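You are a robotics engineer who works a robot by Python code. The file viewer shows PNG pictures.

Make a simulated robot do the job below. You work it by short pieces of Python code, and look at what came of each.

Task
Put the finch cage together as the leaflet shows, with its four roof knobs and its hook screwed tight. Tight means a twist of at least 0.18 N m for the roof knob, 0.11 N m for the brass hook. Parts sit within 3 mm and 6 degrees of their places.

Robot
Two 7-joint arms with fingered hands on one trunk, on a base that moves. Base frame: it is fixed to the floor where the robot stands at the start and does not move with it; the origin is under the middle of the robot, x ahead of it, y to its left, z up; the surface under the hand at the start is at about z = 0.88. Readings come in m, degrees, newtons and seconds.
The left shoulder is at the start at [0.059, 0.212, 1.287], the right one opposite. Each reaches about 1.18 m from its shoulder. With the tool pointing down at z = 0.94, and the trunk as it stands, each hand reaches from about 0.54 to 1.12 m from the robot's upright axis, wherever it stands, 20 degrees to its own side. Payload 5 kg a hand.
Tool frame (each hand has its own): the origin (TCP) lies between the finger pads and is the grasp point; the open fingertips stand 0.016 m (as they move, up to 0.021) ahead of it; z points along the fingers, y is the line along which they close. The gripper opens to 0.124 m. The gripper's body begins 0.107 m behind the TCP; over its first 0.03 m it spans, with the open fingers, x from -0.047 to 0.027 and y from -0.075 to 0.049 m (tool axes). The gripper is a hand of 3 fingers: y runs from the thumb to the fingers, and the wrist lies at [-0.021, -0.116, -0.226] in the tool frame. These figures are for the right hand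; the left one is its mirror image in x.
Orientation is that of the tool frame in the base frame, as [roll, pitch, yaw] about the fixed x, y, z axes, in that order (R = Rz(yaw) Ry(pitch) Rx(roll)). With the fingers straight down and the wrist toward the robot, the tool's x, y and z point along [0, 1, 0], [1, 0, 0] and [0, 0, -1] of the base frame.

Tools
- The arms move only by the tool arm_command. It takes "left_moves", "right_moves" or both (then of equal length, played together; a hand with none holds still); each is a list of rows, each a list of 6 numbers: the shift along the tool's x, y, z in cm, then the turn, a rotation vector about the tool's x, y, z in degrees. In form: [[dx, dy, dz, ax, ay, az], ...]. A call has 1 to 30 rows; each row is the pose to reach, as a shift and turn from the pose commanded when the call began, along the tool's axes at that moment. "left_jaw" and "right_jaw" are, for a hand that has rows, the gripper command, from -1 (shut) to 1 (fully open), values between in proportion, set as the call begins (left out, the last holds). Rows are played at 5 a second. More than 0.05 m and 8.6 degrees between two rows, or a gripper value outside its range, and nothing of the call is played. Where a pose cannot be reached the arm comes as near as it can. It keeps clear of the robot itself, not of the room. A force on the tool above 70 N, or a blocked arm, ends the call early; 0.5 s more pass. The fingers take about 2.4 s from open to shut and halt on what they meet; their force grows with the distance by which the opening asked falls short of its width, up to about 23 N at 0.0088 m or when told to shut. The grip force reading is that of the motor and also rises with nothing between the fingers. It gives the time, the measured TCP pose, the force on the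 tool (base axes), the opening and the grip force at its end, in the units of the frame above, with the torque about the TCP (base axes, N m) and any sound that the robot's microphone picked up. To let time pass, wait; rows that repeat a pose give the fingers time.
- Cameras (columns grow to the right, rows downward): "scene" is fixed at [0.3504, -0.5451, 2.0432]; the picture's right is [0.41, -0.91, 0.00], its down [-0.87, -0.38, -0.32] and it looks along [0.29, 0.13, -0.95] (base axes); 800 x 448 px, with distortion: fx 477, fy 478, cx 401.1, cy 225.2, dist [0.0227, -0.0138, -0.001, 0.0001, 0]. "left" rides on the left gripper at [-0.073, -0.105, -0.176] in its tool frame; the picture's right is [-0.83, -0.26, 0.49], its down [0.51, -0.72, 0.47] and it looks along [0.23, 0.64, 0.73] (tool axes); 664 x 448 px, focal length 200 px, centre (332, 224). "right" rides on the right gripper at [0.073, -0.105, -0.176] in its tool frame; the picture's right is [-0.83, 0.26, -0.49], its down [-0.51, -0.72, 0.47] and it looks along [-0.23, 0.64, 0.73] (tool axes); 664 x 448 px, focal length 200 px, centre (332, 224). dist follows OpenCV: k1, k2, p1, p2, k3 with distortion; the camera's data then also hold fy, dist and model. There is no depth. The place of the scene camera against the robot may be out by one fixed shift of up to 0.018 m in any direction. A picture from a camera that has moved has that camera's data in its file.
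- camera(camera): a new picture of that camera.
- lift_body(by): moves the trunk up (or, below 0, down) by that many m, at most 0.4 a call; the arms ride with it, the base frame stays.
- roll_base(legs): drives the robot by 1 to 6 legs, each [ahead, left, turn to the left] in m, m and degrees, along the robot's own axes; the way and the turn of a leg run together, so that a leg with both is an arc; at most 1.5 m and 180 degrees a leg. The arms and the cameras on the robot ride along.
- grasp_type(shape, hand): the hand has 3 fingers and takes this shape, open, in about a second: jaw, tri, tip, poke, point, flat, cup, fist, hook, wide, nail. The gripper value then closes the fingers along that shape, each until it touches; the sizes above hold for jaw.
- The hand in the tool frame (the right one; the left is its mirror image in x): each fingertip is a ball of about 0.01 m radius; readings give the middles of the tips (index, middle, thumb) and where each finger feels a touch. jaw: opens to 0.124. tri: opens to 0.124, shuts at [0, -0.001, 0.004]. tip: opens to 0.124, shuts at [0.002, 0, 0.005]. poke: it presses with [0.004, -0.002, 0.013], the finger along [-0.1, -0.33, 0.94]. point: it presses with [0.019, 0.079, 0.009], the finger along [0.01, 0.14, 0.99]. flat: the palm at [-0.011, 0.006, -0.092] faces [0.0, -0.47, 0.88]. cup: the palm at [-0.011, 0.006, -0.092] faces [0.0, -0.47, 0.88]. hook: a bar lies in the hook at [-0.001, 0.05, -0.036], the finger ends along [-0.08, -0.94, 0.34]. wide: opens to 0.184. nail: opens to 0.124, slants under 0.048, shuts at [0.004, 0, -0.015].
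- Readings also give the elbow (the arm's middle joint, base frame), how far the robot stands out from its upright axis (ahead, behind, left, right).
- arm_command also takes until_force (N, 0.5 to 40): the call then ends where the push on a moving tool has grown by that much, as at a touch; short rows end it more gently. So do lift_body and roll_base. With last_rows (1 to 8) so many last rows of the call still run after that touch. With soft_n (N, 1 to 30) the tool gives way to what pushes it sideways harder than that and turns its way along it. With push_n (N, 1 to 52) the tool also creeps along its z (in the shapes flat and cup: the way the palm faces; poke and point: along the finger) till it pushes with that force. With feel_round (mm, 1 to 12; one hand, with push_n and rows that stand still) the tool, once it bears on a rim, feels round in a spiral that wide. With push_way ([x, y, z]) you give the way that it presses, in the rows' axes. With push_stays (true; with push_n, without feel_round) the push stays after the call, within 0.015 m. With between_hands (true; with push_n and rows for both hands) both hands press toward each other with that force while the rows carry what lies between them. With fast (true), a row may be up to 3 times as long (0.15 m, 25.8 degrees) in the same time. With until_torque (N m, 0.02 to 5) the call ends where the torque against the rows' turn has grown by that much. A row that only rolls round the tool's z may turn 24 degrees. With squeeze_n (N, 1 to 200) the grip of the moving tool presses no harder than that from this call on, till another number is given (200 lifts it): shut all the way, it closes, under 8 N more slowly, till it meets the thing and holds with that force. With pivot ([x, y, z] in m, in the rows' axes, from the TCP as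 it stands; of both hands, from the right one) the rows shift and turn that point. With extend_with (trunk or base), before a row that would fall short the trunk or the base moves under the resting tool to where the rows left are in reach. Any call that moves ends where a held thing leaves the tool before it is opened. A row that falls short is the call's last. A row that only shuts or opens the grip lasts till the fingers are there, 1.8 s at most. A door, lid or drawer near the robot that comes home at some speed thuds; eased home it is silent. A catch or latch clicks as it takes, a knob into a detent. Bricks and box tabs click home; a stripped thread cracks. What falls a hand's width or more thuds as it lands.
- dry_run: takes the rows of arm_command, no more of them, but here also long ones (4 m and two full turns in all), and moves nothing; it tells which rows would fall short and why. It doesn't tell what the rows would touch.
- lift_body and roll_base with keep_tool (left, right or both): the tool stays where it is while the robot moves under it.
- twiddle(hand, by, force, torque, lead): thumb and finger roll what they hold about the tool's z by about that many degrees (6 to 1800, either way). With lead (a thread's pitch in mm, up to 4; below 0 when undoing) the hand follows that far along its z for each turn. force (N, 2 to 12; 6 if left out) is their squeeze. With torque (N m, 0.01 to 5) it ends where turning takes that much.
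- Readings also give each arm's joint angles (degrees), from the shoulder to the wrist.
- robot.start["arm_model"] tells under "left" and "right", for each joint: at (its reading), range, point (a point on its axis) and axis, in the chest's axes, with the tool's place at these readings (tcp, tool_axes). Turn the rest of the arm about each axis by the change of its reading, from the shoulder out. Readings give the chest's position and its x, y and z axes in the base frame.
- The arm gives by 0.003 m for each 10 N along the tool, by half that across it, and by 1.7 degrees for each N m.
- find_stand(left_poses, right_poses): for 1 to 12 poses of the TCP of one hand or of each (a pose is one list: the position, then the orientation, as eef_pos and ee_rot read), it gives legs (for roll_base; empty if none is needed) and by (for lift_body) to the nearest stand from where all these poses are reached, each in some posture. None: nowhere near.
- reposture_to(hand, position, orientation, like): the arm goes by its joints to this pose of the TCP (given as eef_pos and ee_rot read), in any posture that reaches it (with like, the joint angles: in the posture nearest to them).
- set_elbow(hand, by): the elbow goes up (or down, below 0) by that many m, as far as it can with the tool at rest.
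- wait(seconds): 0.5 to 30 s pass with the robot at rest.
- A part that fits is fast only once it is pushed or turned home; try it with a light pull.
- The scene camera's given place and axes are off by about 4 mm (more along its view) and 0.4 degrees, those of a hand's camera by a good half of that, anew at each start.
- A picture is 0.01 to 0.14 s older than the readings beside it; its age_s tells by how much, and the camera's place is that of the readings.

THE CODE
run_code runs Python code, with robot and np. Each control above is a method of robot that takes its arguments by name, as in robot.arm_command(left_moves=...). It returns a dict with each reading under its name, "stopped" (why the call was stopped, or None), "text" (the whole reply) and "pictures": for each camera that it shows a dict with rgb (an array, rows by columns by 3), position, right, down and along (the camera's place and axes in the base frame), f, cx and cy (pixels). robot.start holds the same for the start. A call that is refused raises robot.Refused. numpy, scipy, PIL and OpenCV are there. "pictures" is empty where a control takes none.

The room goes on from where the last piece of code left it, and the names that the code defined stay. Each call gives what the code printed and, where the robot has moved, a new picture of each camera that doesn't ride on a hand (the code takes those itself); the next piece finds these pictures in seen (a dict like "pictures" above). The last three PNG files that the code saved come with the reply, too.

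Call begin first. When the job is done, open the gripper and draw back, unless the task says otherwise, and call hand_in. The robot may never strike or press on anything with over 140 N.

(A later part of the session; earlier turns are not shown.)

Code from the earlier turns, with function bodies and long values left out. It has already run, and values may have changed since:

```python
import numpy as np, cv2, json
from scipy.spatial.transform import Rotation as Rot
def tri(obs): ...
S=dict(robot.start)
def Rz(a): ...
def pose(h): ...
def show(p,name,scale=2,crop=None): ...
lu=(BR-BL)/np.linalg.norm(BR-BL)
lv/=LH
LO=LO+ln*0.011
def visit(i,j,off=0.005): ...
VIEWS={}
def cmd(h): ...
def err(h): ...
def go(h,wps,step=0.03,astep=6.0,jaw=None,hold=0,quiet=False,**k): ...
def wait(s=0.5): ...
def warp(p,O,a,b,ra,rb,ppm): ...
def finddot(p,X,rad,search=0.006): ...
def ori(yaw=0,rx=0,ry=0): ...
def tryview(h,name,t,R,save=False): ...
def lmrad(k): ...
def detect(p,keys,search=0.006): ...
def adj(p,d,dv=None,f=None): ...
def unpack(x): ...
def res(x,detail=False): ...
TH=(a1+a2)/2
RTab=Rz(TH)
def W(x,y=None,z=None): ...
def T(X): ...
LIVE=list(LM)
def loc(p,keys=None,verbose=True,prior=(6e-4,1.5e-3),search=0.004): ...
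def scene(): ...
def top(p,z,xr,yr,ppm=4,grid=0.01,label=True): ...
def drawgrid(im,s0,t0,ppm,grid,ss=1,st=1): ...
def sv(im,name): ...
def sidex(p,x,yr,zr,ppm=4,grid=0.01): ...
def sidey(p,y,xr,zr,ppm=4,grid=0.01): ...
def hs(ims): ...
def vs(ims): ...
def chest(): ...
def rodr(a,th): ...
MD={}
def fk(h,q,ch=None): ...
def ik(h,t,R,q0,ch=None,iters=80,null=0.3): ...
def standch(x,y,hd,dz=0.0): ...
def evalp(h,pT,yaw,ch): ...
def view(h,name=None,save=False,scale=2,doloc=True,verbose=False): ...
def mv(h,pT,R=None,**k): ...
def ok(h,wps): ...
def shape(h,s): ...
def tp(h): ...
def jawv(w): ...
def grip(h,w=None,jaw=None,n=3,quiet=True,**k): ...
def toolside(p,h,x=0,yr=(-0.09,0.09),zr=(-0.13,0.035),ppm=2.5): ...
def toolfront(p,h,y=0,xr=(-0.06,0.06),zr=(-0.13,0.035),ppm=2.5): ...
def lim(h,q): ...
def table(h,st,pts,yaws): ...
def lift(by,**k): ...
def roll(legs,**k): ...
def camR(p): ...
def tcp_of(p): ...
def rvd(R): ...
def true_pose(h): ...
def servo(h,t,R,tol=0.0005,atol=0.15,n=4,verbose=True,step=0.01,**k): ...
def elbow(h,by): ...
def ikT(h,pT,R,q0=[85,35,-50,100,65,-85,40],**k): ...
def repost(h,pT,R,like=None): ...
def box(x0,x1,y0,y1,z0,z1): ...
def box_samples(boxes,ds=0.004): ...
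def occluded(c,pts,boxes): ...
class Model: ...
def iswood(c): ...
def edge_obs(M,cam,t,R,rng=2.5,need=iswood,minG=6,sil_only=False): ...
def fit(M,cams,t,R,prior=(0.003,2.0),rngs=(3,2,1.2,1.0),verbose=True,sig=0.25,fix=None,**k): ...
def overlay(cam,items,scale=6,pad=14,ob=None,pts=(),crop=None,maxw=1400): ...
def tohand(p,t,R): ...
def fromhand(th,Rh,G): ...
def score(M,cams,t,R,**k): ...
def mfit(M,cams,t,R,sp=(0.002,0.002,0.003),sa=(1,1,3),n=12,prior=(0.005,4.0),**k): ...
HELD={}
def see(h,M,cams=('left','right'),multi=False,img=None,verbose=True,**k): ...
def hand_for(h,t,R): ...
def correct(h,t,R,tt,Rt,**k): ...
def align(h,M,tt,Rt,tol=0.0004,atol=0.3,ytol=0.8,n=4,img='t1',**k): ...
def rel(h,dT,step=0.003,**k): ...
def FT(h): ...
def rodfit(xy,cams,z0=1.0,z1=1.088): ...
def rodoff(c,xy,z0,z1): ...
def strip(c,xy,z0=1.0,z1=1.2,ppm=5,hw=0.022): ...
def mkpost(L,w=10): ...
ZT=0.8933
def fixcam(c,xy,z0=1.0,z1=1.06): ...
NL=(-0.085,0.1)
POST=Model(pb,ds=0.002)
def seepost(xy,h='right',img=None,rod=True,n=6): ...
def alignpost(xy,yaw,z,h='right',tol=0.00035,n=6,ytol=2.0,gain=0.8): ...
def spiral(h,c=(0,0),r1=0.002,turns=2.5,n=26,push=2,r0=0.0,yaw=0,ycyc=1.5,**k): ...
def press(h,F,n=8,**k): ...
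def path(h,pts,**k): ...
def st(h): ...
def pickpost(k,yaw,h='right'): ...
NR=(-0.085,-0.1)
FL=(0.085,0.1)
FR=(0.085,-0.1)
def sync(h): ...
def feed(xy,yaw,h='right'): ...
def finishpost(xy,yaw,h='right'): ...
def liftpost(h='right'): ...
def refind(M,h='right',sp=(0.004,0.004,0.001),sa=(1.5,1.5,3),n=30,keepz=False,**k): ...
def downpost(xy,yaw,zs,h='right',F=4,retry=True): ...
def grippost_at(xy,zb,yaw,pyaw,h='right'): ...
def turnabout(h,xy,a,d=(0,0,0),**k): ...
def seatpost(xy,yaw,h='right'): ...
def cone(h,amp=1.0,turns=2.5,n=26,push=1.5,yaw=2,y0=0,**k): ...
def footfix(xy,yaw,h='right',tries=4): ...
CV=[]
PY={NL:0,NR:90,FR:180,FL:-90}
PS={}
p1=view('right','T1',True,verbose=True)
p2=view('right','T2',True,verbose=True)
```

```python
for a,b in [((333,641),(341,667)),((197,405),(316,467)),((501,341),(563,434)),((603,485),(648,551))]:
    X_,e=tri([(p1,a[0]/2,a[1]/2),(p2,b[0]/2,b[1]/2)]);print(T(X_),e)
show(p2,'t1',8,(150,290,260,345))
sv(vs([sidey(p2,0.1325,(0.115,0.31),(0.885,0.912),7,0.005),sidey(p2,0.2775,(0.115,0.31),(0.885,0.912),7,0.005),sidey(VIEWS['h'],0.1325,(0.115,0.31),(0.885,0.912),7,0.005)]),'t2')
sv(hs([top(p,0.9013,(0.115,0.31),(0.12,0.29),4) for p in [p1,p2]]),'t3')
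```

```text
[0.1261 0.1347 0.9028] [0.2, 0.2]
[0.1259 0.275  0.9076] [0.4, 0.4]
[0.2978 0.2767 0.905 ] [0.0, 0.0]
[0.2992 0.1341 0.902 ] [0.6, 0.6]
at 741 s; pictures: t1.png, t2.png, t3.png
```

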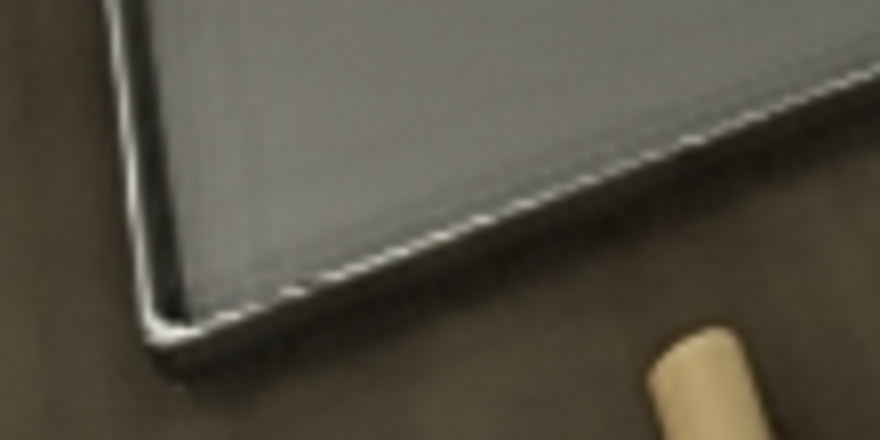

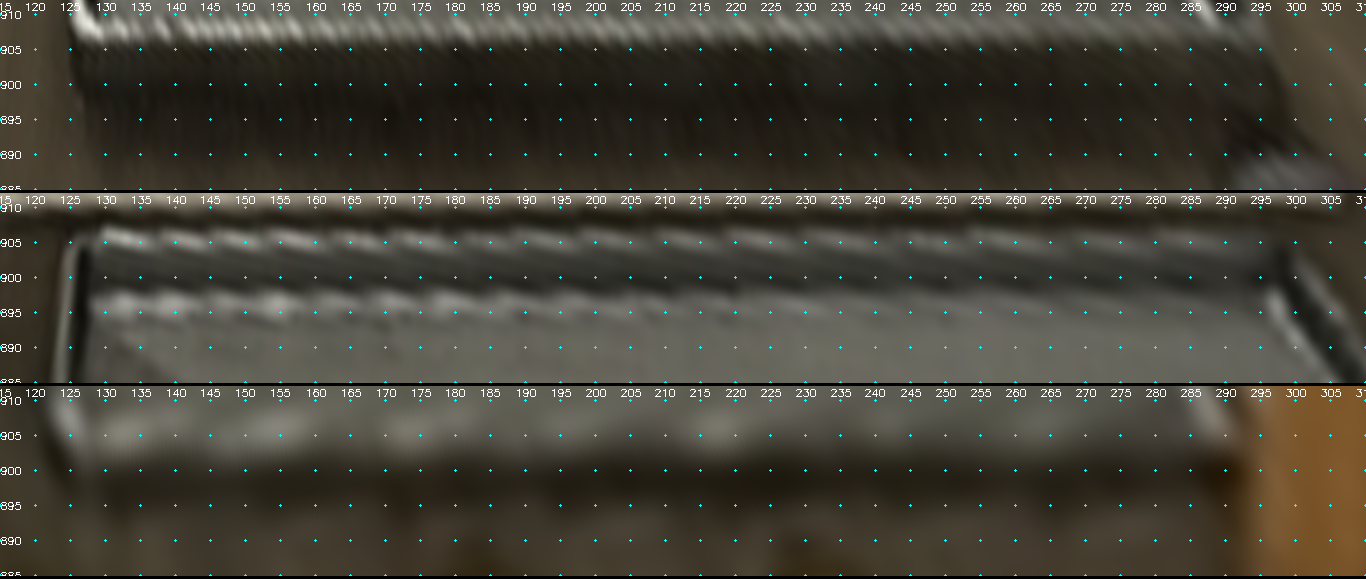

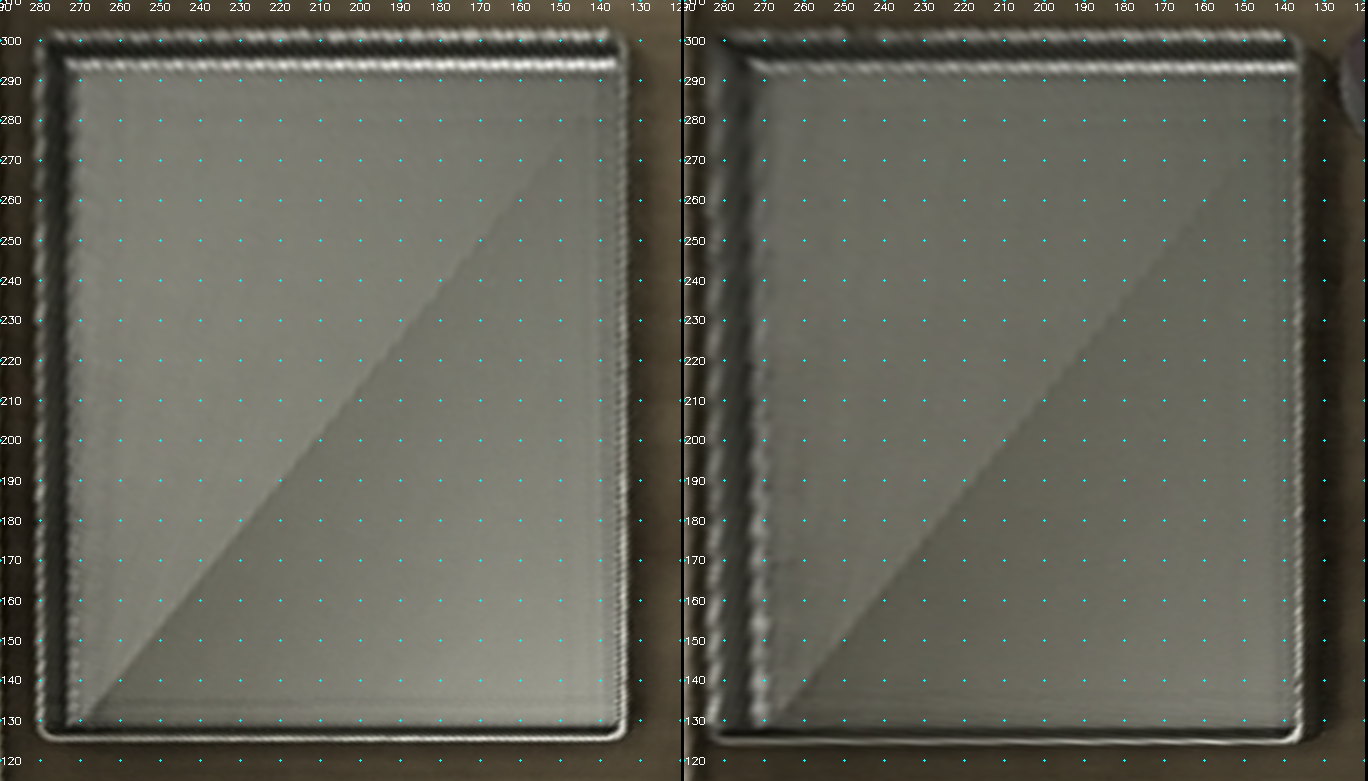

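```python
sv(hs([top(p,0.896,(0.03,0.34),(0.08,0.33),2.7) for p in [p1,VIEWS['left0']]]),'t1')
path('right',[((0.26,0.05,1.1),ori(40)),((0.2,-0.1,1.22),ori(50)),((0.1,-0.18,1.22),ori(70,20,0))]); sync('right')
path('left',[((0.0,0.1,1.27),ori(0)),((0.0,0.0,1.25),ori(0))]); sync('left')
shape('left','wide'); print(S['left_gripper_width'],S['left_fingertips'])
ims=[]
for jw in [1,0.85,0.6,0.5]:
    grip('left',jaw=jw,n=4); print(jw,S['left_gripper_width'],S['left_fingertips'])
    p=view('right'); ims.append(toolside(p,'left',yr=(-0.13,0.13),zr=(-0.13,0.03),ppm=2.6))
sv(vs([hs(ims[:2]),hs(ims[2:])]),'t2')
```

```text
0.1831 [[-0.0083, 0.1001, -0.0175], [0.0165, 0.1014, -0.0165], [0.0003, -0.1029, -0.0191]]
1 0.1841 [[-0.0082, 0.1012, -0.0187], [0.0157, 0.102, -0.0179], [0.0, -0.1032, -0.0186]]
0.85 0.1703 [[-0.008, 0.0939, -0.0132], [0.0152, 0.095, -0.0115], [-0.0002, -0.0964, -0.0125]]
0.6 0.147 [[-0.0089, 0.0831, -0.0026], [0.0153, 0.0828, -0.0019], [-0.0001, -0.0841, -0.0054]]
0.5 0.1383 [[-0.0085, 0.0775, 0.0007], [0.0156, 0.0792, 0.0019], [-0.0001, -0.0785, -0.0025]]
at 759 s; pictures: scene, t1.png, t2.png
```

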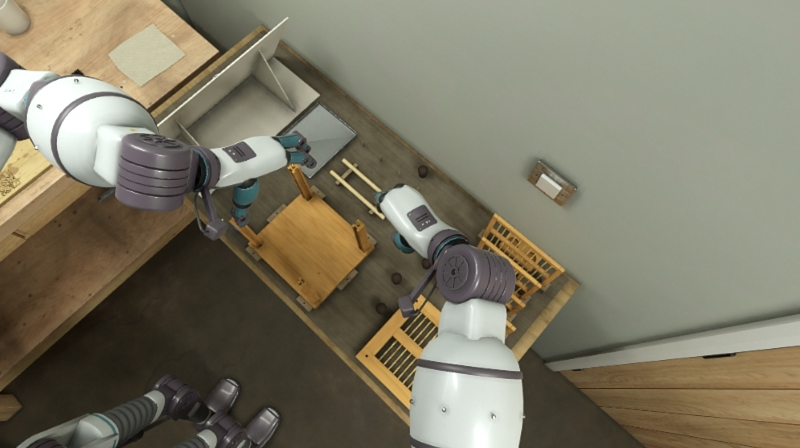

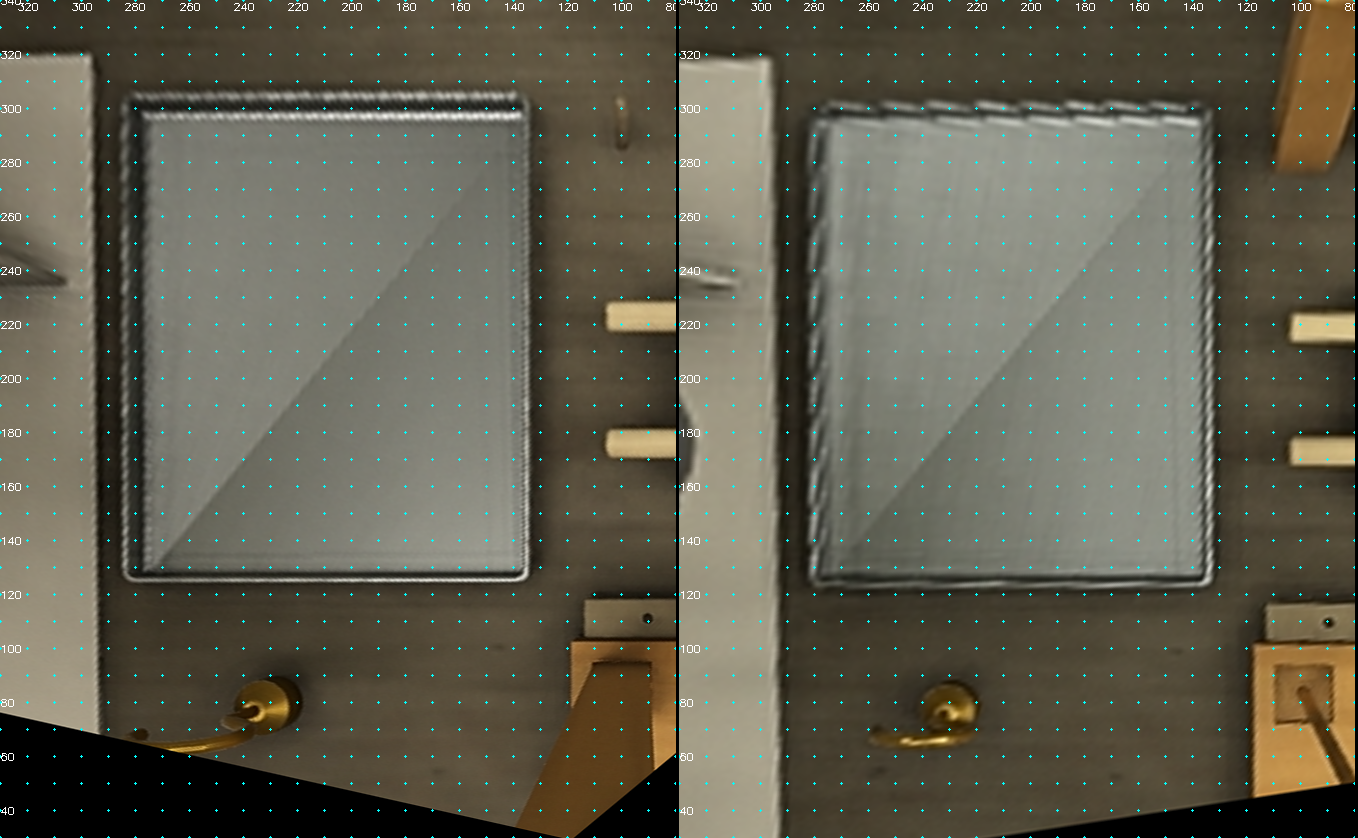

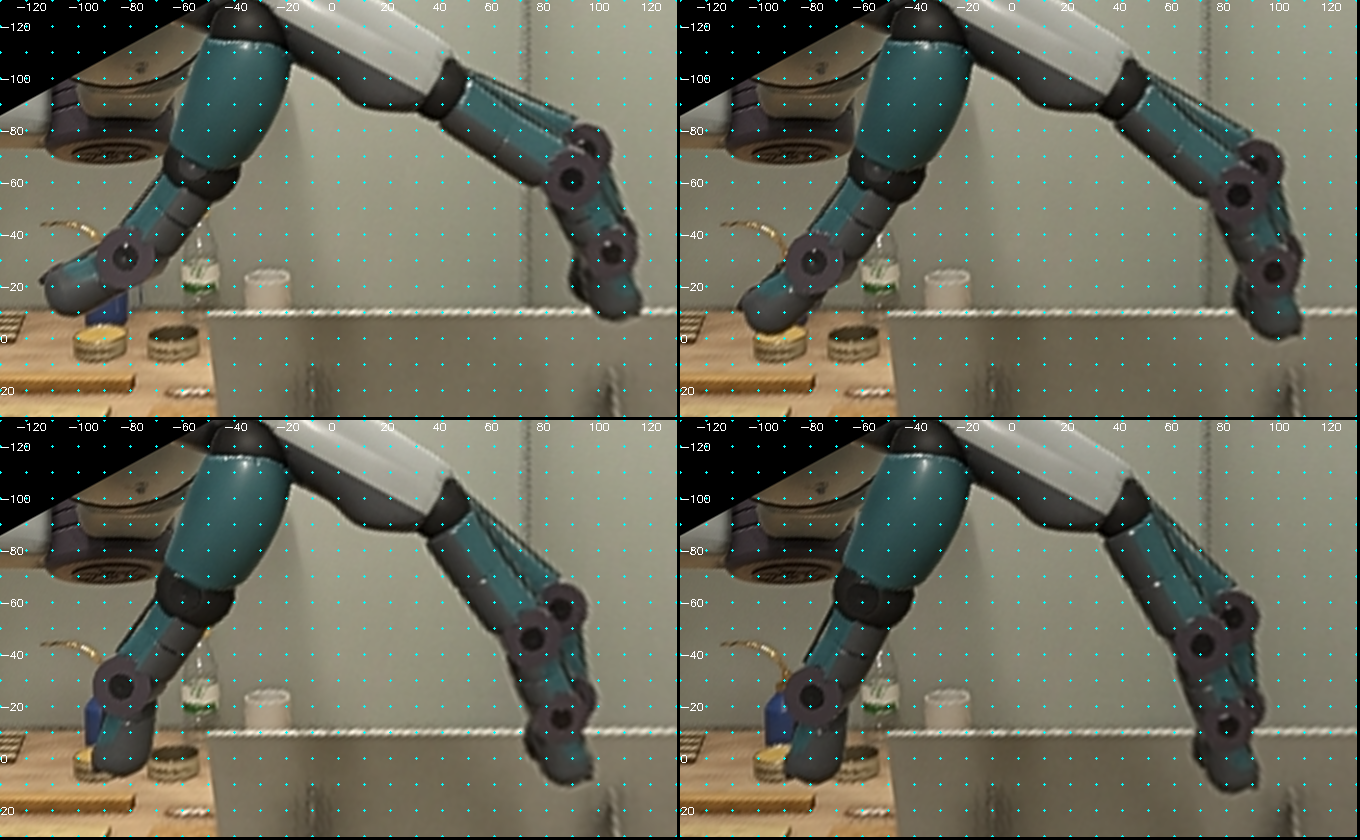

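```python
def boxpts(x0,x1,y0,y1,z0,z1,d=0.01):
    g=np.meshgrid(*[np.linspace(a,b,max(2,int(np.ceil((b-a)/d))+1)) for a,b in((x0,x1),(y0,y1),(z0,z1))],indexing='ij'); return np.stack([a.ravel() for a in g],1)
OB={}
for n,xy in dict(NL=NL,NR=NR,FL=FL,FR=FR).items(): OB['post'+n]=np.vstack([boxpts(xy[0]-.01,xy[0]+.01,xy[1]-.01,xy[1]+.01,0.907,1.0735),[[xy[0],xy[1],1.085],[xy[0],xy[1],1.096]]])
U,V=np.meshgrid(np.arange(0,0.44,0.01),np.arange(0,0.31,0.01)); OB['leaflet']=T(LO+U.reshape(-1,1)*lu+V.reshape(-1,1)*lv)
print(T(LO),T(LO+lu*0.432),T(LO+lv*0.3))
OB['gusset']=np.array([[x,0.305+s*0.07+u*0.11*(1-s),0.896+s*0.19] for x in(0.236,-0.02) for s in np.linspace(0,1,20) for u in(0,0.5)])
OB['switch']=boxpts(0.36,0.376,-0.392,-0.305,1.146,1.235)
for n,x,hw in [('back',0.3005,0.0925),('side2',0.2445,0.0775),('side1',0.1915,0.0775),('front',0.1435,0.0925)]: OB[n]=boxpts(x-.0035,x+.0035,-0.389-hw,-0.389+hw,0.895,1.06)
def segd(Pn,a,b):
    ab=b-a; s=np.clip((Pn-a)@ab/(ab@ab+1e-12),0,1); return np.linalg.norm(Pn-a-s[:,None]*ab,axis=1)
def parts(h,t,R,pts=None):
    m=np.array([1 if h=='right' else -1,1,1]); f=lambda v:T(t+R@(np.array(v)*m))
    wr=f([-0.021,-0.116,-0.226])
    pr={'palm':(f([-0.006,0.025,-0.105]),f([-0.012,-0.07,-0.165]),0.034),'cam':(f([0.0755,-0.112,-0.183]),f([0.0755,-0.112,-0.183]),0.03),'wrist':(f([-0.021,-0.09,-0.19]),wr,0.058)}
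    if pts is not None:
        j5=T(pts[4]); d=(j5-wr)/np.linalg.norm(j5-wr)
        pr['fore1']=(wr,wr+d*0.1,0.05); pr['fore']=(wr+d*0.16,wr+d*0.22,0.073); pr['fore2']=(wr+d*0.25,T(pts[3]),0.058); pr['elbow']=(T(pts[3]),T(pts[3]),0.09); pr['upper']=(T(pts[3]),T(pts[1]),0.06)
    return pr
def clearance(h,t,R,pts=None,skip=(),top=3):
    out=[]
    for n,(a,b,r) in parts(h,t,R,pts).items():
        for o,Pn in OB.items():
            if o not in skip: out.append((round(float(segd(Pn,a,b).min()-r),3),n,o))
        out.append((round(0.376-max(a[0],b[0])-r,3),n,'wall'))
        out.append((round(min(a[2],b[2])-r-0.915,3),n,'table'))
    return sorted(out)[:top]
def camself(h,t,R,pts):
    pr=parts(h,t,R,pts); c=pr['cam'][0][None]
    return round(min(float(segd(c,*pr[k][:2])[0])-pr[k][2]-0.03 for k in('fore','fore2')),3)
def clr(h,**k):
    t,R,pts,_=fk(h,S[h+'_joint angles']); c=clearance(h,t,R,pts,**k); print('  clear',h,c,'camself',camself(h,t,R,pts)); return c[0][0]
def family(h,pT,R,ch=None,q0=None,n=14):
    """postures over the elbow's swivel"""
    q0=[90,40,-70,90,80,-70,0] if q0 is None else q0
    q,er,mg,pts=ik(h,W(pT),R,q0,ch)
    if er>0.002: return [(round(-er,3),)]
    out=[]; lo,hi=MD[h]['rng'].T
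    for sgn in(1,-1):
        qq=q.copy(); prev=None
        for i in range(n):
            tt,RR,pts,axs=fk(h,qq,ch); J=np.vstack([np.cross(axs,tt-pts).T,axs.T]); nv=np.linalg.svd(J)[2][-1]
            if prev is None: nv*=sgn*np.sign(nv[2])
            elif nv@prev<0: nv=-nv
            prev=nv
            if i or sgn==1: out.append((round(float(T(pts[3])[2]),2),int(min((qq-lo).min(),(hi-qq).min())),lim(h,qq),clearance(h,tt,RR,pts,top=1)[0],camself(h,tt,RR,pts),qq.round(0)))
            qq,er,mg,_=ik(h,W(pT),R,qq+nv*20,ch,iters=12,null=0)
            if er>0.002: break
    return sorted(out,key=lambda x:x[0])
def chat(x,y,hd):
    c,Rc=chest(); b=S['robot x, y, heading']; R0=Rz(b[2]); Rr=Rz(TH+hd)
    return W(x,y,0)+Rr@R0.T@(c-[b[0],b[1],0]),Rr@R0.T@Rc
for stn in [(-0.5,0.1,10),(-0.52,0.05,25)]:
    print(stn)
    for nm,pT,y in [('pick',(0.235,0.205,0.903),90),('place',(0,-0.023,0.917),0),('hi',(0,-0.023,1.13),0)]:
        print(' ',nm)
        for o in family('right',pT,ori(y),chat(*stn))[::3]: print('    ',o)
```

```text
[0.3319 0.348  1.1632] [-0.1001  0.3442  1.1632] [0.3306 0.4894 0.8986]
(-0.5, 0.1, 10)
  pick
     (0.98, 14, 6, (-0.031, 'fore', 'postFL'), -0.038, array([  48.,   -4.,   -4.,   79.,   35., -101.,  -64.]))
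     (1.01, 27, 6, (-0.063, 'elbow', 'postNR'), -0.01, array([ 52.,  12., -26.,  79.,  57., -88., -51.]))
     (1.08, 43, 6, (-0.054, 'fore2', 'postFR'), 0.02, array([ 63.,  25., -51.,  80.,  76., -72., -44.]))
     (1.23, 55, 2, (0.025, 'fore', 'postFR'), 0.055, array([ 86.,  33., -91.,  80., 103., -48., -44.]))
     (1.36, 21, 3, (0.036, 'cam', 'postFL'), 0.074, array([ 107.,   27., -125.,   80.,  138.,  -31.,  -60.]))
     (1.41, 0, 5, (0.036, 'cam', 'postFL'), 0.08, array([ 114.,   21., -139.,   80.,  164.,  -26.,  -77.]))
     (1.41, 0, 5, (0.036, 'cam', 'postFL'), 0.08, array([ 114.,   21., -139.,   80.,  164.,  -26.,  -77.]))
     (1.41, 0, 5, (0.036, 'cam', 'postFL'), 0.08, array([ 114.,   21., -139.,   80.,  164.,  -26.,  -77.]))
  place
     (0.87, 4, 4, (np.float64(-0.132), 'elbow', 'table'), 0.076, array([  6.,  -1.,  -0., 139.,  -7., -95.,   7.]))
     (0.91, 4, 4, (np.float64(-0.096), 'elbow', 'table'), 0.112, array([  9.,  24., -13., 139.,   3., -96.,  33.]))
     (0.91, 0, 2, (np.float64(-0.098), 'elbow', 'table'), 0.041, array([  8., -23.,  11., 139., -15., -91., -17.]))
     (1.01, 4, 4, (-0.001, 'wrist', 'postNR'), 0.139, array([ 19.,  45., -29., 139.,  12., -93.,  58.]))
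     (1.16, 4, 4, (-0.001, 'wrist', 'postNR'), 0.157, array([ 50.,  62., -67., 139.,  19., -86.,  83.]))
     (1.27, 4, 4, (-0.001, 'wrist', 'postNR'), 0.162, array([  88.,   63., -109.,  139.,   22.,  -79.,  101.]))
     (1.42, 0, 3, (-0.001, 'wrist', 'postNR'), 0.159, array([ 120.,   48., -147.,  139.,   22.,  -70.,  124.]))
  hi
     (np.float64(-0.051),)
(-0.52, 0.05, 25)
  pick
     (0.97, 15, 6, (-0.041, 'elbow', 'postNR'), -0.031, array([ 45.,   6.,   3.,  84.,  38., -99., -58.]))
     (0.99, 7, 6, (-0.068, 'fore', 'postFL'), -0.048, array([  49.,  -11.,   24.,   84.,   15., -107.,  -75.]))
     (1.04, 38, 6, (-0.058, 'fore2', 'postFR'), 0.017, array([ 52.,  31., -31.,  84.,  68., -77., -41.]))
     (1.18, 60, 4, (0.013, 'fore', 'postFR'), 0.054, array([ 74.,  45., -72.,  84.,  91., -53., -37.]))
     (1.32, 34, 3, (0.036, 'cam', 'postFL'), 0.076, array([ 100.,   44., -113.,   84.,  118.,  -33.,  -44.]))
     (1.41, 6, 3, (0.036, 'cam', 'postFL'), 0.086, array([ 115.,   35., -141.,   84.,  157.,  -22.,  -69.]))
     (1.42, 0, 5, (0.036, 'cam', 'postFL'), 0.087, array([ 117.,   34., -144.,   84.,  164.,  -22.,  -74.]))
     (1.42, 0, 5, (0.036, 'cam', 'postFL'), 0.087, array([ 117.,   34., -144.,   84.,  164.,  -22.,  -74.]))
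  place
     (0.87, 1, 4, (np.float64(-0.13), 'elbow', 'table'), 0.083, array([  3.,  -2.,   9., 142., -10., -96.,  12.]))
     (0.91, 1, 4, (np.float64(-0.093), 'elbow', 'table'), 0.117, array([  2.,  23.,  -3., 142.,  -0., -98.,  39.]))
     (0.91, 0, 2, (np.float64(-0.1), 'elbow', 'table'), 0.051, array([  8., -23.,  20., 142., -17., -90., -11.]))
     (1.08, 1, 4, (-0.001, 'wrist', 'postNR'), 0.15, array([ 13.,  57., -27., 142.,  13., -94.,  76.]))
     (1.2, 1, 4, (-0.001, 'wrist', 'postNR'), 0.159, array([ 47.,  71., -66., 142.,  19., -88.,  96.]))
     (1.29, 1, 4, (-0.001, 'wrist', 'postNR'), 0.161, array([  86.,   72., -110.,  142.,   21.,  -84.,  109.]))
     (1.39, 0, 3, (-0.001, 'wrist', 'postNR'), 0.158, array([ 119.,   61., -147.,  142.,   22.,  -77.,  126.]))
     (1.39, 0, 3, (-0.001, 'wrist', 'postNR'), 0.158, array([ 119.,   61., -147.,  142.,   22.,  -77.,  126.]))
     (1.39, 0, 3, (-0.001, 'wrist', 'postNR'), 0.158, array([ 119.,   61., -147.,  142.,   22.,  -77.,  126.]))
  hi
     (np.float64(-0.094),)
at 759 s; pictures: none, as the robot has not moved
```

```python
def summ(h,pT,R,ch=None,minmg=8):
    f=family(h,pT,R,ch)
    if len(f[0])==1: return f
    g=[o for o in f if o[1]>=minmg and o[3][0]>0.005 and o[4]>0]
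    if not g: return 'none; best %s'%(max(f,key=lambda o:min(o[3][0],o[1]/500))[:5],)
    b=max(g,key=lambda o:min(o[3][0],o[1]/1000))
    return f'elbow z {g[0][0]}..{g[-1][0]} best {b[:5]}'
for stn in [(-0.56,0.05,10),(-0.58,0.1,10),(-0.6,0.12,10),(-0.58,0.15,0),(-0.62,0.005,10)]:
    print(stn)
    for nm,pT,y in [('pick',(0.224,0.205,0.903),90),('place',(0,-0.012,0.917),0),('hi',(0,-0.012,1.13),0)]:
        print('   ',nm,summ('right',pT,ori(y),chat(*stn),minmg=4))
```

```text
(-0.56, 0.05, 10)
    pick elbow z 1.23..1.34 best (1.27, 43, 3, (0.025, 'cam', 'postFL'), 0.055)
    place elbow z 1.03..1.4 best (1.03, 13, 4, (0.008, 'fore1', 'postNR'), 0.143)
    hi elbow z 1.22..1.57 best (1.22, 6, 4, (0.138, 'palm', 'postFR'), 0.145)
(-0.58, 0.1, 10)
    pick elbow z 1.23..1.34 best (1.27, 42, 5, (0.025, 'cam', 'postFL'), 0.048)
    place elbow z 1.05..1.39 best (1.05, 14, 4, (0.008, 'wrist', 'postNR'), 0.144)
    hi elbow z 1.15..1.52 best (1.15, 7, 4, (0.133, 'fore', 'postNR'), 0.137)
(-0.6, 0.12, 10)
    pick elbow z 1.23..1.33 best (1.27, 40, 5, (0.025, 'cam', 'postFL'), 0.043)
    place elbow z 1.06..1.39 best (1.06, 16, 4, (0.008, 'wrist', 'postNR'), 0.144)
    hi elbow z 1.1..1.5 best (1.16, 9, 4, (0.138, 'fore', 'postNR'), 0.137)
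(-0.58, 0.15, 0)
    pick elbow z 1.23..1.33 best (1.27, 37, 5, (0.025, 'cam', 'postFL'), 0.039)
    place elbow z 1.03..1.4 best (1.03, 18, 4, (0.008, 'wrist', 'postNR'), 0.137)
    hi elbow z 1.08..1.54 best (1.14, 11, 6, (0.132, 'fore', 'postNR'), 0.133)
(-0.62, 0.005, 10)
    pick elbow z 1.23..1.31 best (1.26, 33, 2, (0.025, 'cam', 'postFL'), 0.039)
    place elbow z 1.03..1.44 best (1.03, 21, 6, (0.008, 'wrist', 'postNR'), 0.143)
    hi elbow z 1.18..1.56 best (1.31, 16, 4, (0.138, 'palm', 'postFR'), 0.154)
at 759 s; pictures: none, as the robot has not moved
```

```python
path('left',[((-0.02,0.2,1.28),ori(-10)),((0.0,0.42,1.3),ori(-30))]); sync('left'); shape('left','jaw'); st('left')
path('right',[((0.15,-0.1,1.22),ori(80))]); shape('right','wide'); sync('right')
def jw_wide(w): return float(np.clip(w/0.184*2-1,-1,1))
grip('right',jaw=jw_wide(0.152),n=4); print(S['right_gripper_width'],S['right_fingertips'])
ft=np.array(S['right_fingertips']); tilt=np.degrees(np.arctan2((ft[0,2]+ft[1,2])/2-ft[2,2],0.168)); print('tilt',tilt)
RP=ori(90,tilt,0); print((ft@RP.T)@RTab)
path('right',[((0.224,0.1,1.16),RP),((0.224,0.205,1.12),RP),((0.224,0.205,1.0),RP)],step=0.02); sync('right'); st('right'); clr('right')
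p=view('right',save=True,verbose=True)
```

```text
left [0.0022 0.4197 1.2989] elbow [-0.45  0.66  1.32] [90.7, 60.1, -51.3, 102.0, 89.6, -81.4, 0.0] w 0.1159
0.152 [[0.0079, 0.0845, -0.005], [-0.0156, 0.0857, -0.0039], [-0.0004, -0.0855, -0.0056]]
tilt 0.3921971269317253
[[-0.0079  0.0845  0.0056]
 [ 0.0156  0.0857  0.0045]
 [ 0.0004 -0.0855  0.005 ]]
right [0.2255 0.2052 1.0004] elbow [-0.08 -0.2   1.28] [94.6, 13.9, -89.9, 49.0, 115.1, -58.5, -55.3] w 0.1512
  clear right [(np.float64(0.071), 'wrist', 'wall'), (0.079, 'cam', 'postFL'), (np.float64(0.079), 'fore1', 'wall')] camself 0.03
loc 2 of 2 [-0.6  0.6 -1.1] [ 0.02  0.   -0.22] rms 0.08
at 776 s; pictures: scene, right.png
```

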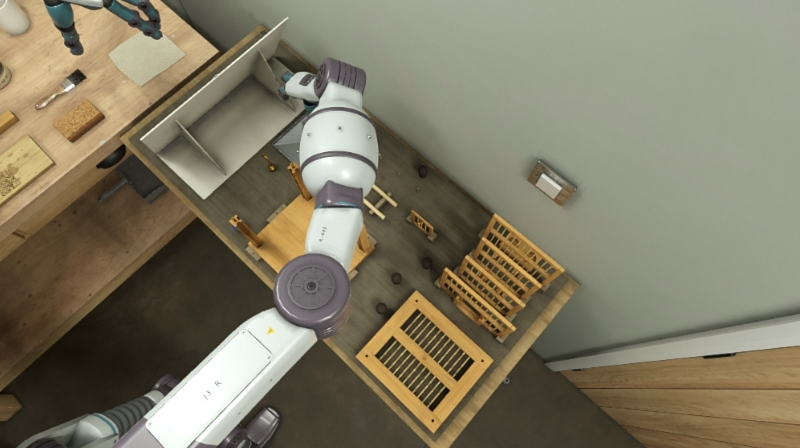

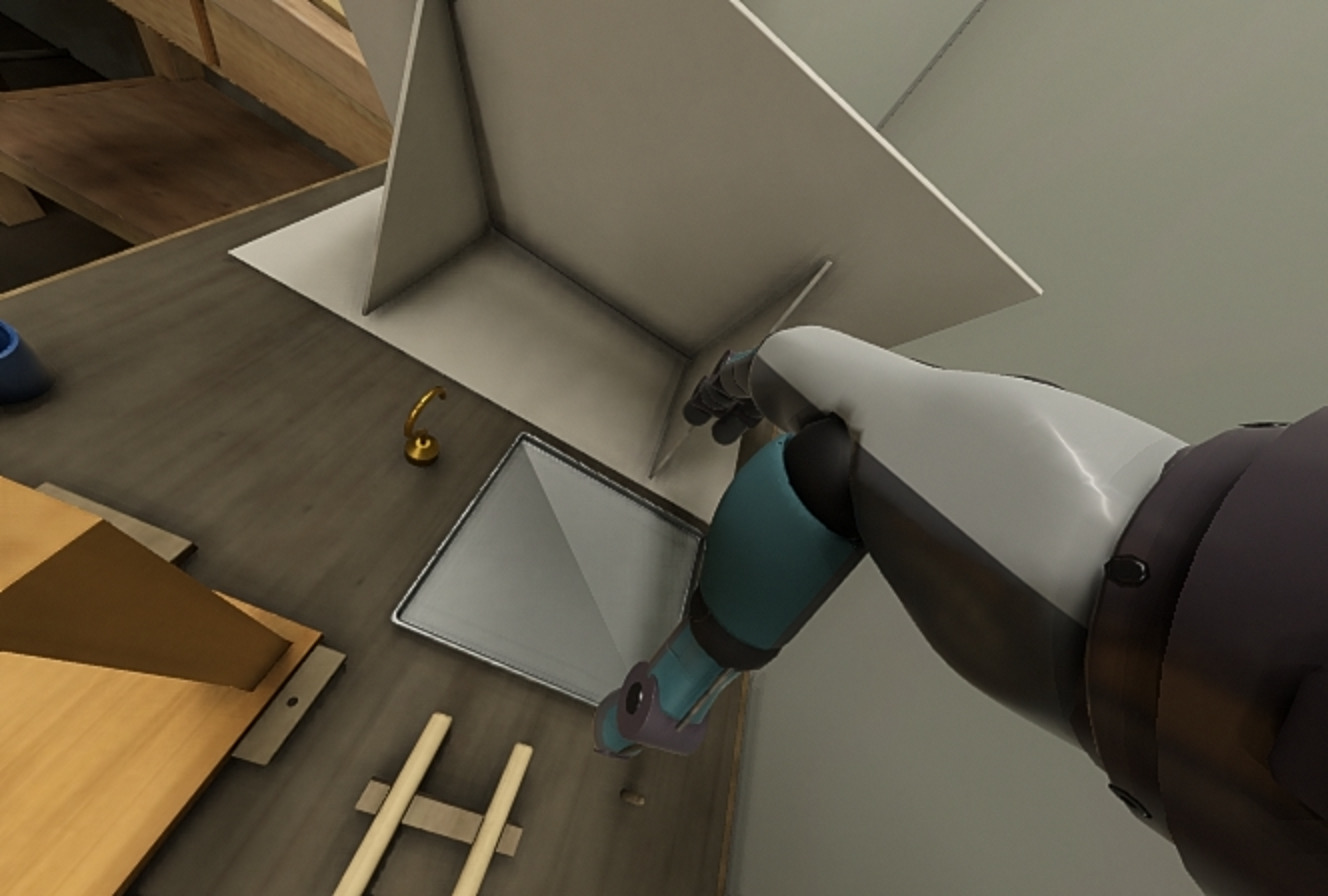

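```python
RP=ori(90,0.8,0)
path('right',[((0.224,0.2045,0.95),RP)],step=0.015); clr('right'); st('right')
path('right',[((0.224,0.2045,0.925),RP)],step=0.01); c=clr('right'); st('right')
if c>0.015:
    e=np.array([0.224,0.2045,0])-tp('right'); e[2]=0; rel('right',e,hold=2,quiet=True); print(tp('right'))
    r=rel('right',(0,0,-0.033),step=0.002,until_force=2.5,hold=1); print(tp('right')); clr('right')
p=view('right',save=True,verbose=True)
```

```text
clear right [(0.044, 'cam', 'postFL'), (0.047, 'fore', 'postFR'), (0.064, 'fore2', 'postFR')] camself 0.032
right [0.2248 0.2043 0.9513] elbow [-0.09 -0.19  1.25] [90.7, 13.1, -88.4, 46.8, 113.8, -56.6, -57.8] w 0.1512
  clear right [(0.029, 'fore', 'postFR'), (0.033, 'cam', 'postFL'), (0.046, 'fore2', 'postFR')] camself 0.033
right [0.2241 0.2045 0.9247] elbow [-0.09 -0.18  1.24] [89.4, 12.1, -89.5, 44.6, 115.2, -55.5, -60.1] w 0.1512
[0.2243 0.2045 0.925 ]
t=785.2 stop=stopped in row 17 (right hand): the force on the tool changed by as much as was asked; the commanded pose now lies on the row's line, as far along as the tool got pos=[0.8265, -0.0767, 0.8982] rot=[179.2, -0.2, 161.2] F=[-0.4, 0.6, 1.3] T=[-0.07, 0.0, -0.01] w=0.1513 gf=0.1
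   > right_touch: [-, -, [-0.0007, -0.086, 0.0044]]
   > right joints allow a turn about the tool's z of: [30.0, -10.0]
   > stopped in row 17 (right hand): the force on the tool changed by as much as was asked; the commanded pose now lies on the row's line, as far along as the tool got
   err [ 0.3 -0.   6.2] [ 0.06  0.19 -0.32]
[0.2242 0.2046 0.8982]
  clear right [(0.012, 'fore', 'postFR'), (0.024, 'cam', 'postFL'), (0.028, 'fore2', 'postFR')] camself 0.032
loc: only 1
at 785 s; pictures: scene, right.png
```

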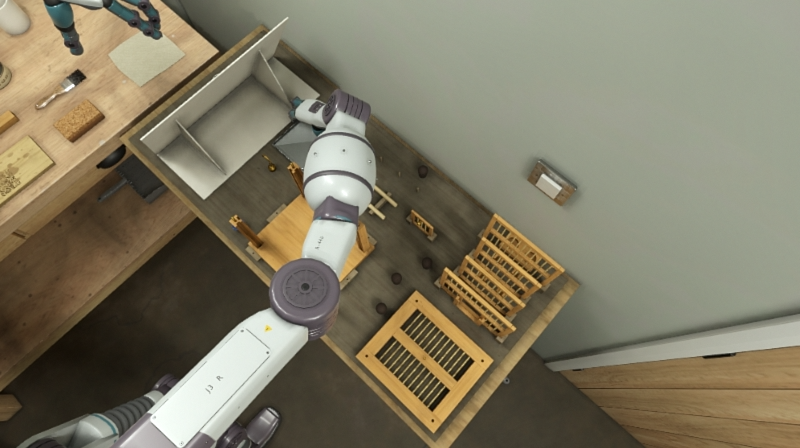

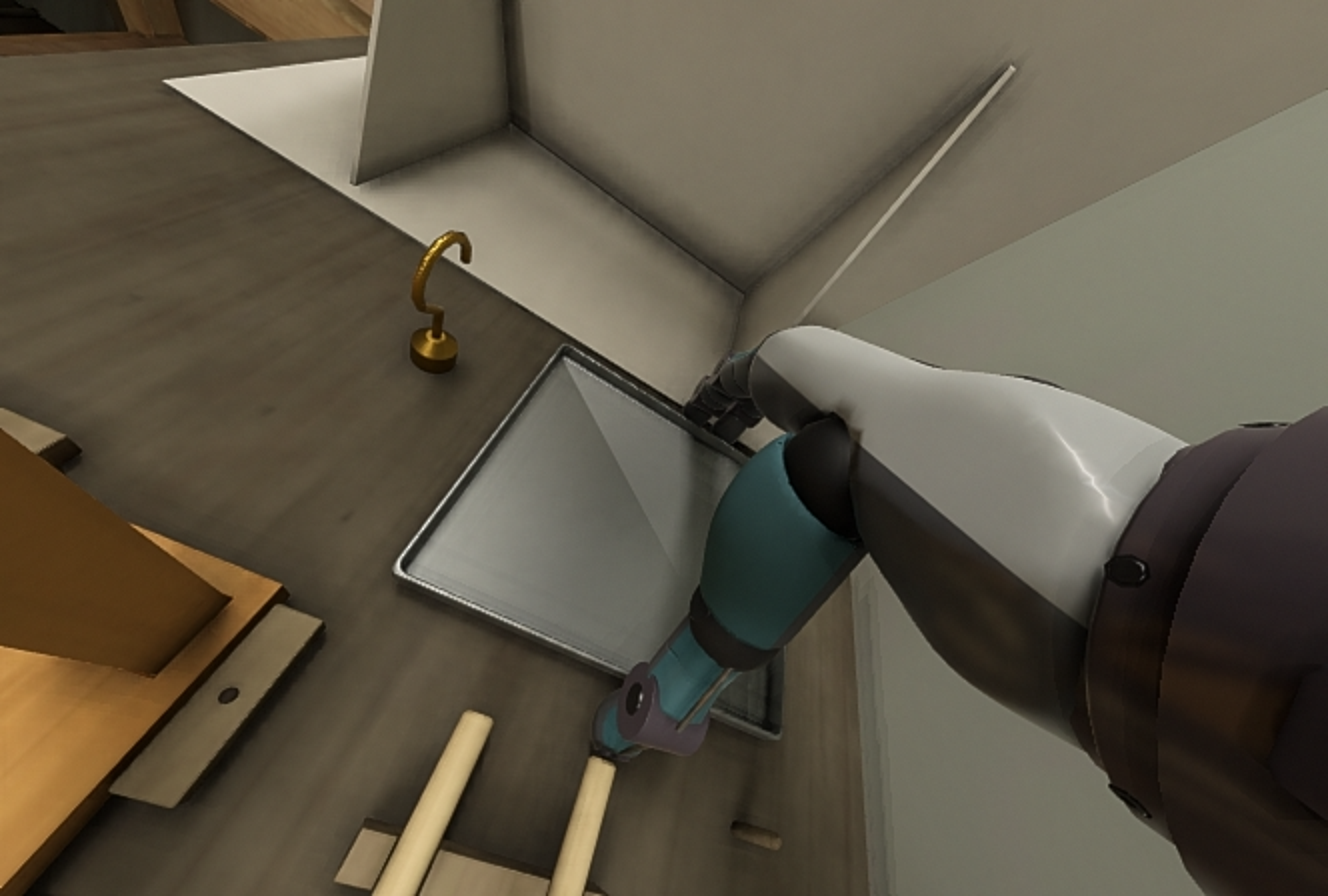

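```python
tc,Rc=cmd('right'); r=go('right',[(tc+[0,0,0.002],Rc)],step=0.001,hold=4,jaw=jw_wide(0.139)); print(S['right_fingertips'])
r=rel('right',(0,0,0.012),step=0.002,hold=4); print(S['right_fingertips'])
p=view('right',save=True)
```

```text
t=789.2 stop=None pos=[0.8265, -0.0767, 0.9001] rot=[178.9, -0.2, 161.2] F=[0.0, 0.3, 3.1] T=[0.05, -0.02, 0.03] w=0.1445 gf=16.2
   > left_mean force: [-0.27, 0.24, 0.16]
   > right_mean force: [0.27, 0.31, 1.98]
   > right_touch: [[0.009, 0.0736, -0.0005], [-0.0147, 0.0769, 0.0029], [0.0004, -0.0738, -0.0028]]
   > right joints allow a turn about the tool's z of: [30.0, -10.0]
   err [ 0.   0.  -0.1] [ 0.28 -0.1  -0.  ]
[[0.0076, 0.0802, -0.0014], [-0.0166, 0.0813, -0.0008], [0.0, -0.081, -0.0026]]
t=791.5 stop=None pos=[0.8285, -0.0774, 0.9119] rot=[179.1, -0.1, 161.2] F=[-0.1, -0.4, -1.2] T=[0.0, -0.05, -0.01] w=0.1448 gf=16.1
   > left_mean force: [-0.26, -0.19, 0.39]
   > right_mean force: [-0.02, 0.07, -1.03]
   > right_touch: [[0.0094, 0.0741, -0.0009], [-0.0163, 0.0734, -0.0018], [0.0003, -0.073, -0.0035]]
   > right joints allow a turn about the tool's z of: [30.0, -20.0]
   err [ 2.  -0.7 -0.3] [ 0.06 -0.13 -0.  ]
[[0.0089, 0.0812, -0.0015], [-0.0152, 0.0811, -0.0014], [0.0, -0.081, -0.0026]]
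at 792 s; pictures: scene, right.png
```

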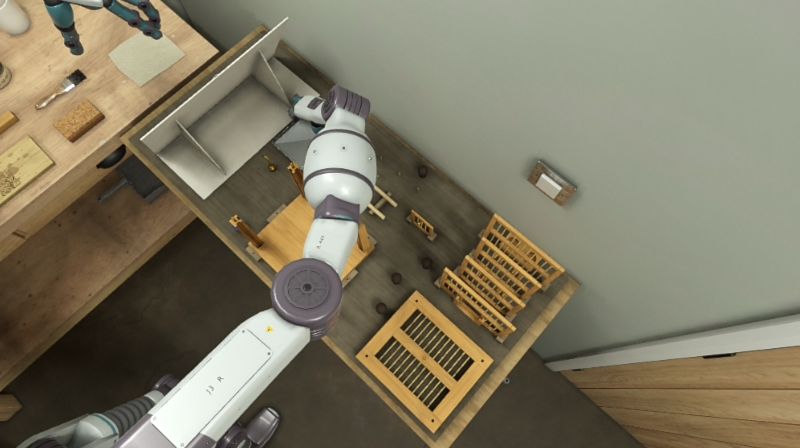

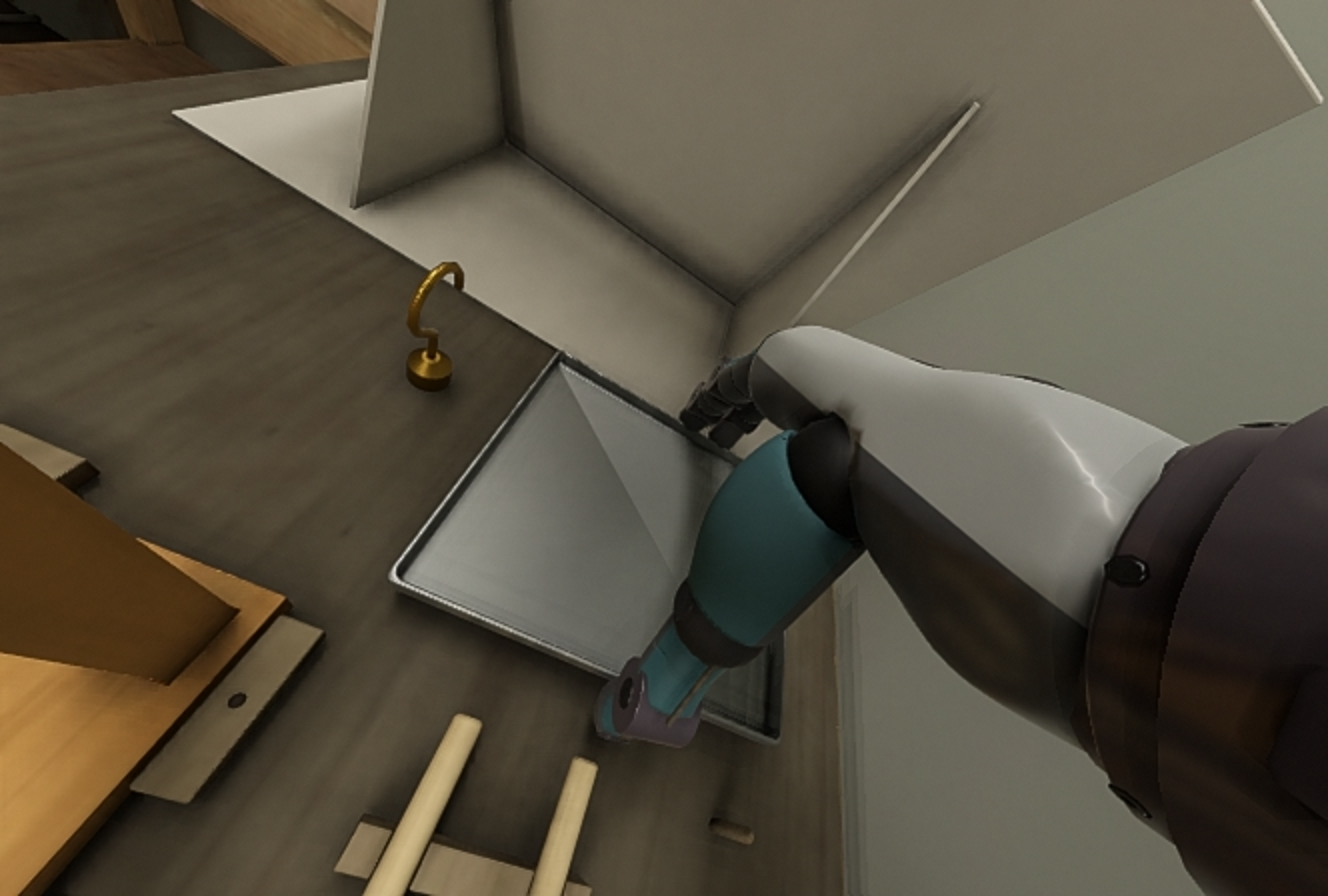

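```python
# tray frame: as placed in the cage (long side along y), origin bottom centre
hx,hy=72.7,87.5
TRAY=Model([box(-hx,hx,-hy,hy,0,1.5),box(-hx,-hx+1.4,-hy,hy,1.5,12),box(hx-1.4,hx,-hy,hy,1.5,12),box(-hx+1.4,hx-1.4,-hy,-hy+1.4,1.5,12),box(-hx+1.4,hx-1.4,hy-1.4,hy,1.5,12)],ds=0.005,keep=lambda p,d:(d[:,2]==0)&(p[:,2]>0.011)&((np.abs(p[:,0])<0.066)|(np.abs(p[:,1])<0.081)))
t,R=fit(TRAY,[p1,p2,VIEWS['left0']],W(0.212,0.205,ZT),RTab@Rz(90),need=None,prior=(0.001,0.5),rngs=(1.5,1,1)); print(T(t),rvd(RTab.T@R)); TR0=(t,R)
t,R=fit(TRAY,[p],t+[0,0,0.012],R,need=None,prior=(0.002,1.5)); print(T(t),rvd(RTab.T@R)); HELD['right']=tohand(p,t,R)
sv(overlay(p,[(TRAY,t,R)],ob=fit.ob[0]),'t1')
wait(3); print(S['right_touch'] if 'right_touch' in S else None,S['right_fingertips'])
t,R=see('right',TRAY,cams=('right',),need=None)
```

```text
fit n [234, 236, 236] med 0.29 d [ 0.4 -0.3  1.1] [ 0.43 -0.37  0.  ] sd [0.06 0.03 0.1 ] [0.08 0.07 0.03]
[0.2123 0.2054 0.8944] [ 0.6252  0.0457 90.0038]
  fit n [169] med 0.17 d [-1.   0.1 -4.3] [-2.25  0.6  -0.11] sd [0.14 0.06 0.22] [0.31 0.21 0.07]
[0.2121 0.2044 0.9021] [-1.6094 -1.2518 89.8801]
[[0.0099, 0.0734, -0.0011], [-0.015, 0.0744, -0.0007], [0.0, -0.0726, -0.0038]] [[0.009, 0.0795, -0.0015], [-0.0152, 0.0811, -0.0014], [0.0, -0.081, -0.0026]]
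  fit n [171] med 0.17 d [-0.2 -0.1 -0.3] [-0.54  0.02  0.14] sd [0.13 0.06 0.2 ] [0.27 0.2  0.07]
  obj [0.2122 0.2042 0.9016] [-2.05 -1.65 90.02] inhand [ 0.0133 -0.0006  0.0092] [-2.41  1.11  0.34] [None]
at 797 s; pictures: scene, t1.png
```

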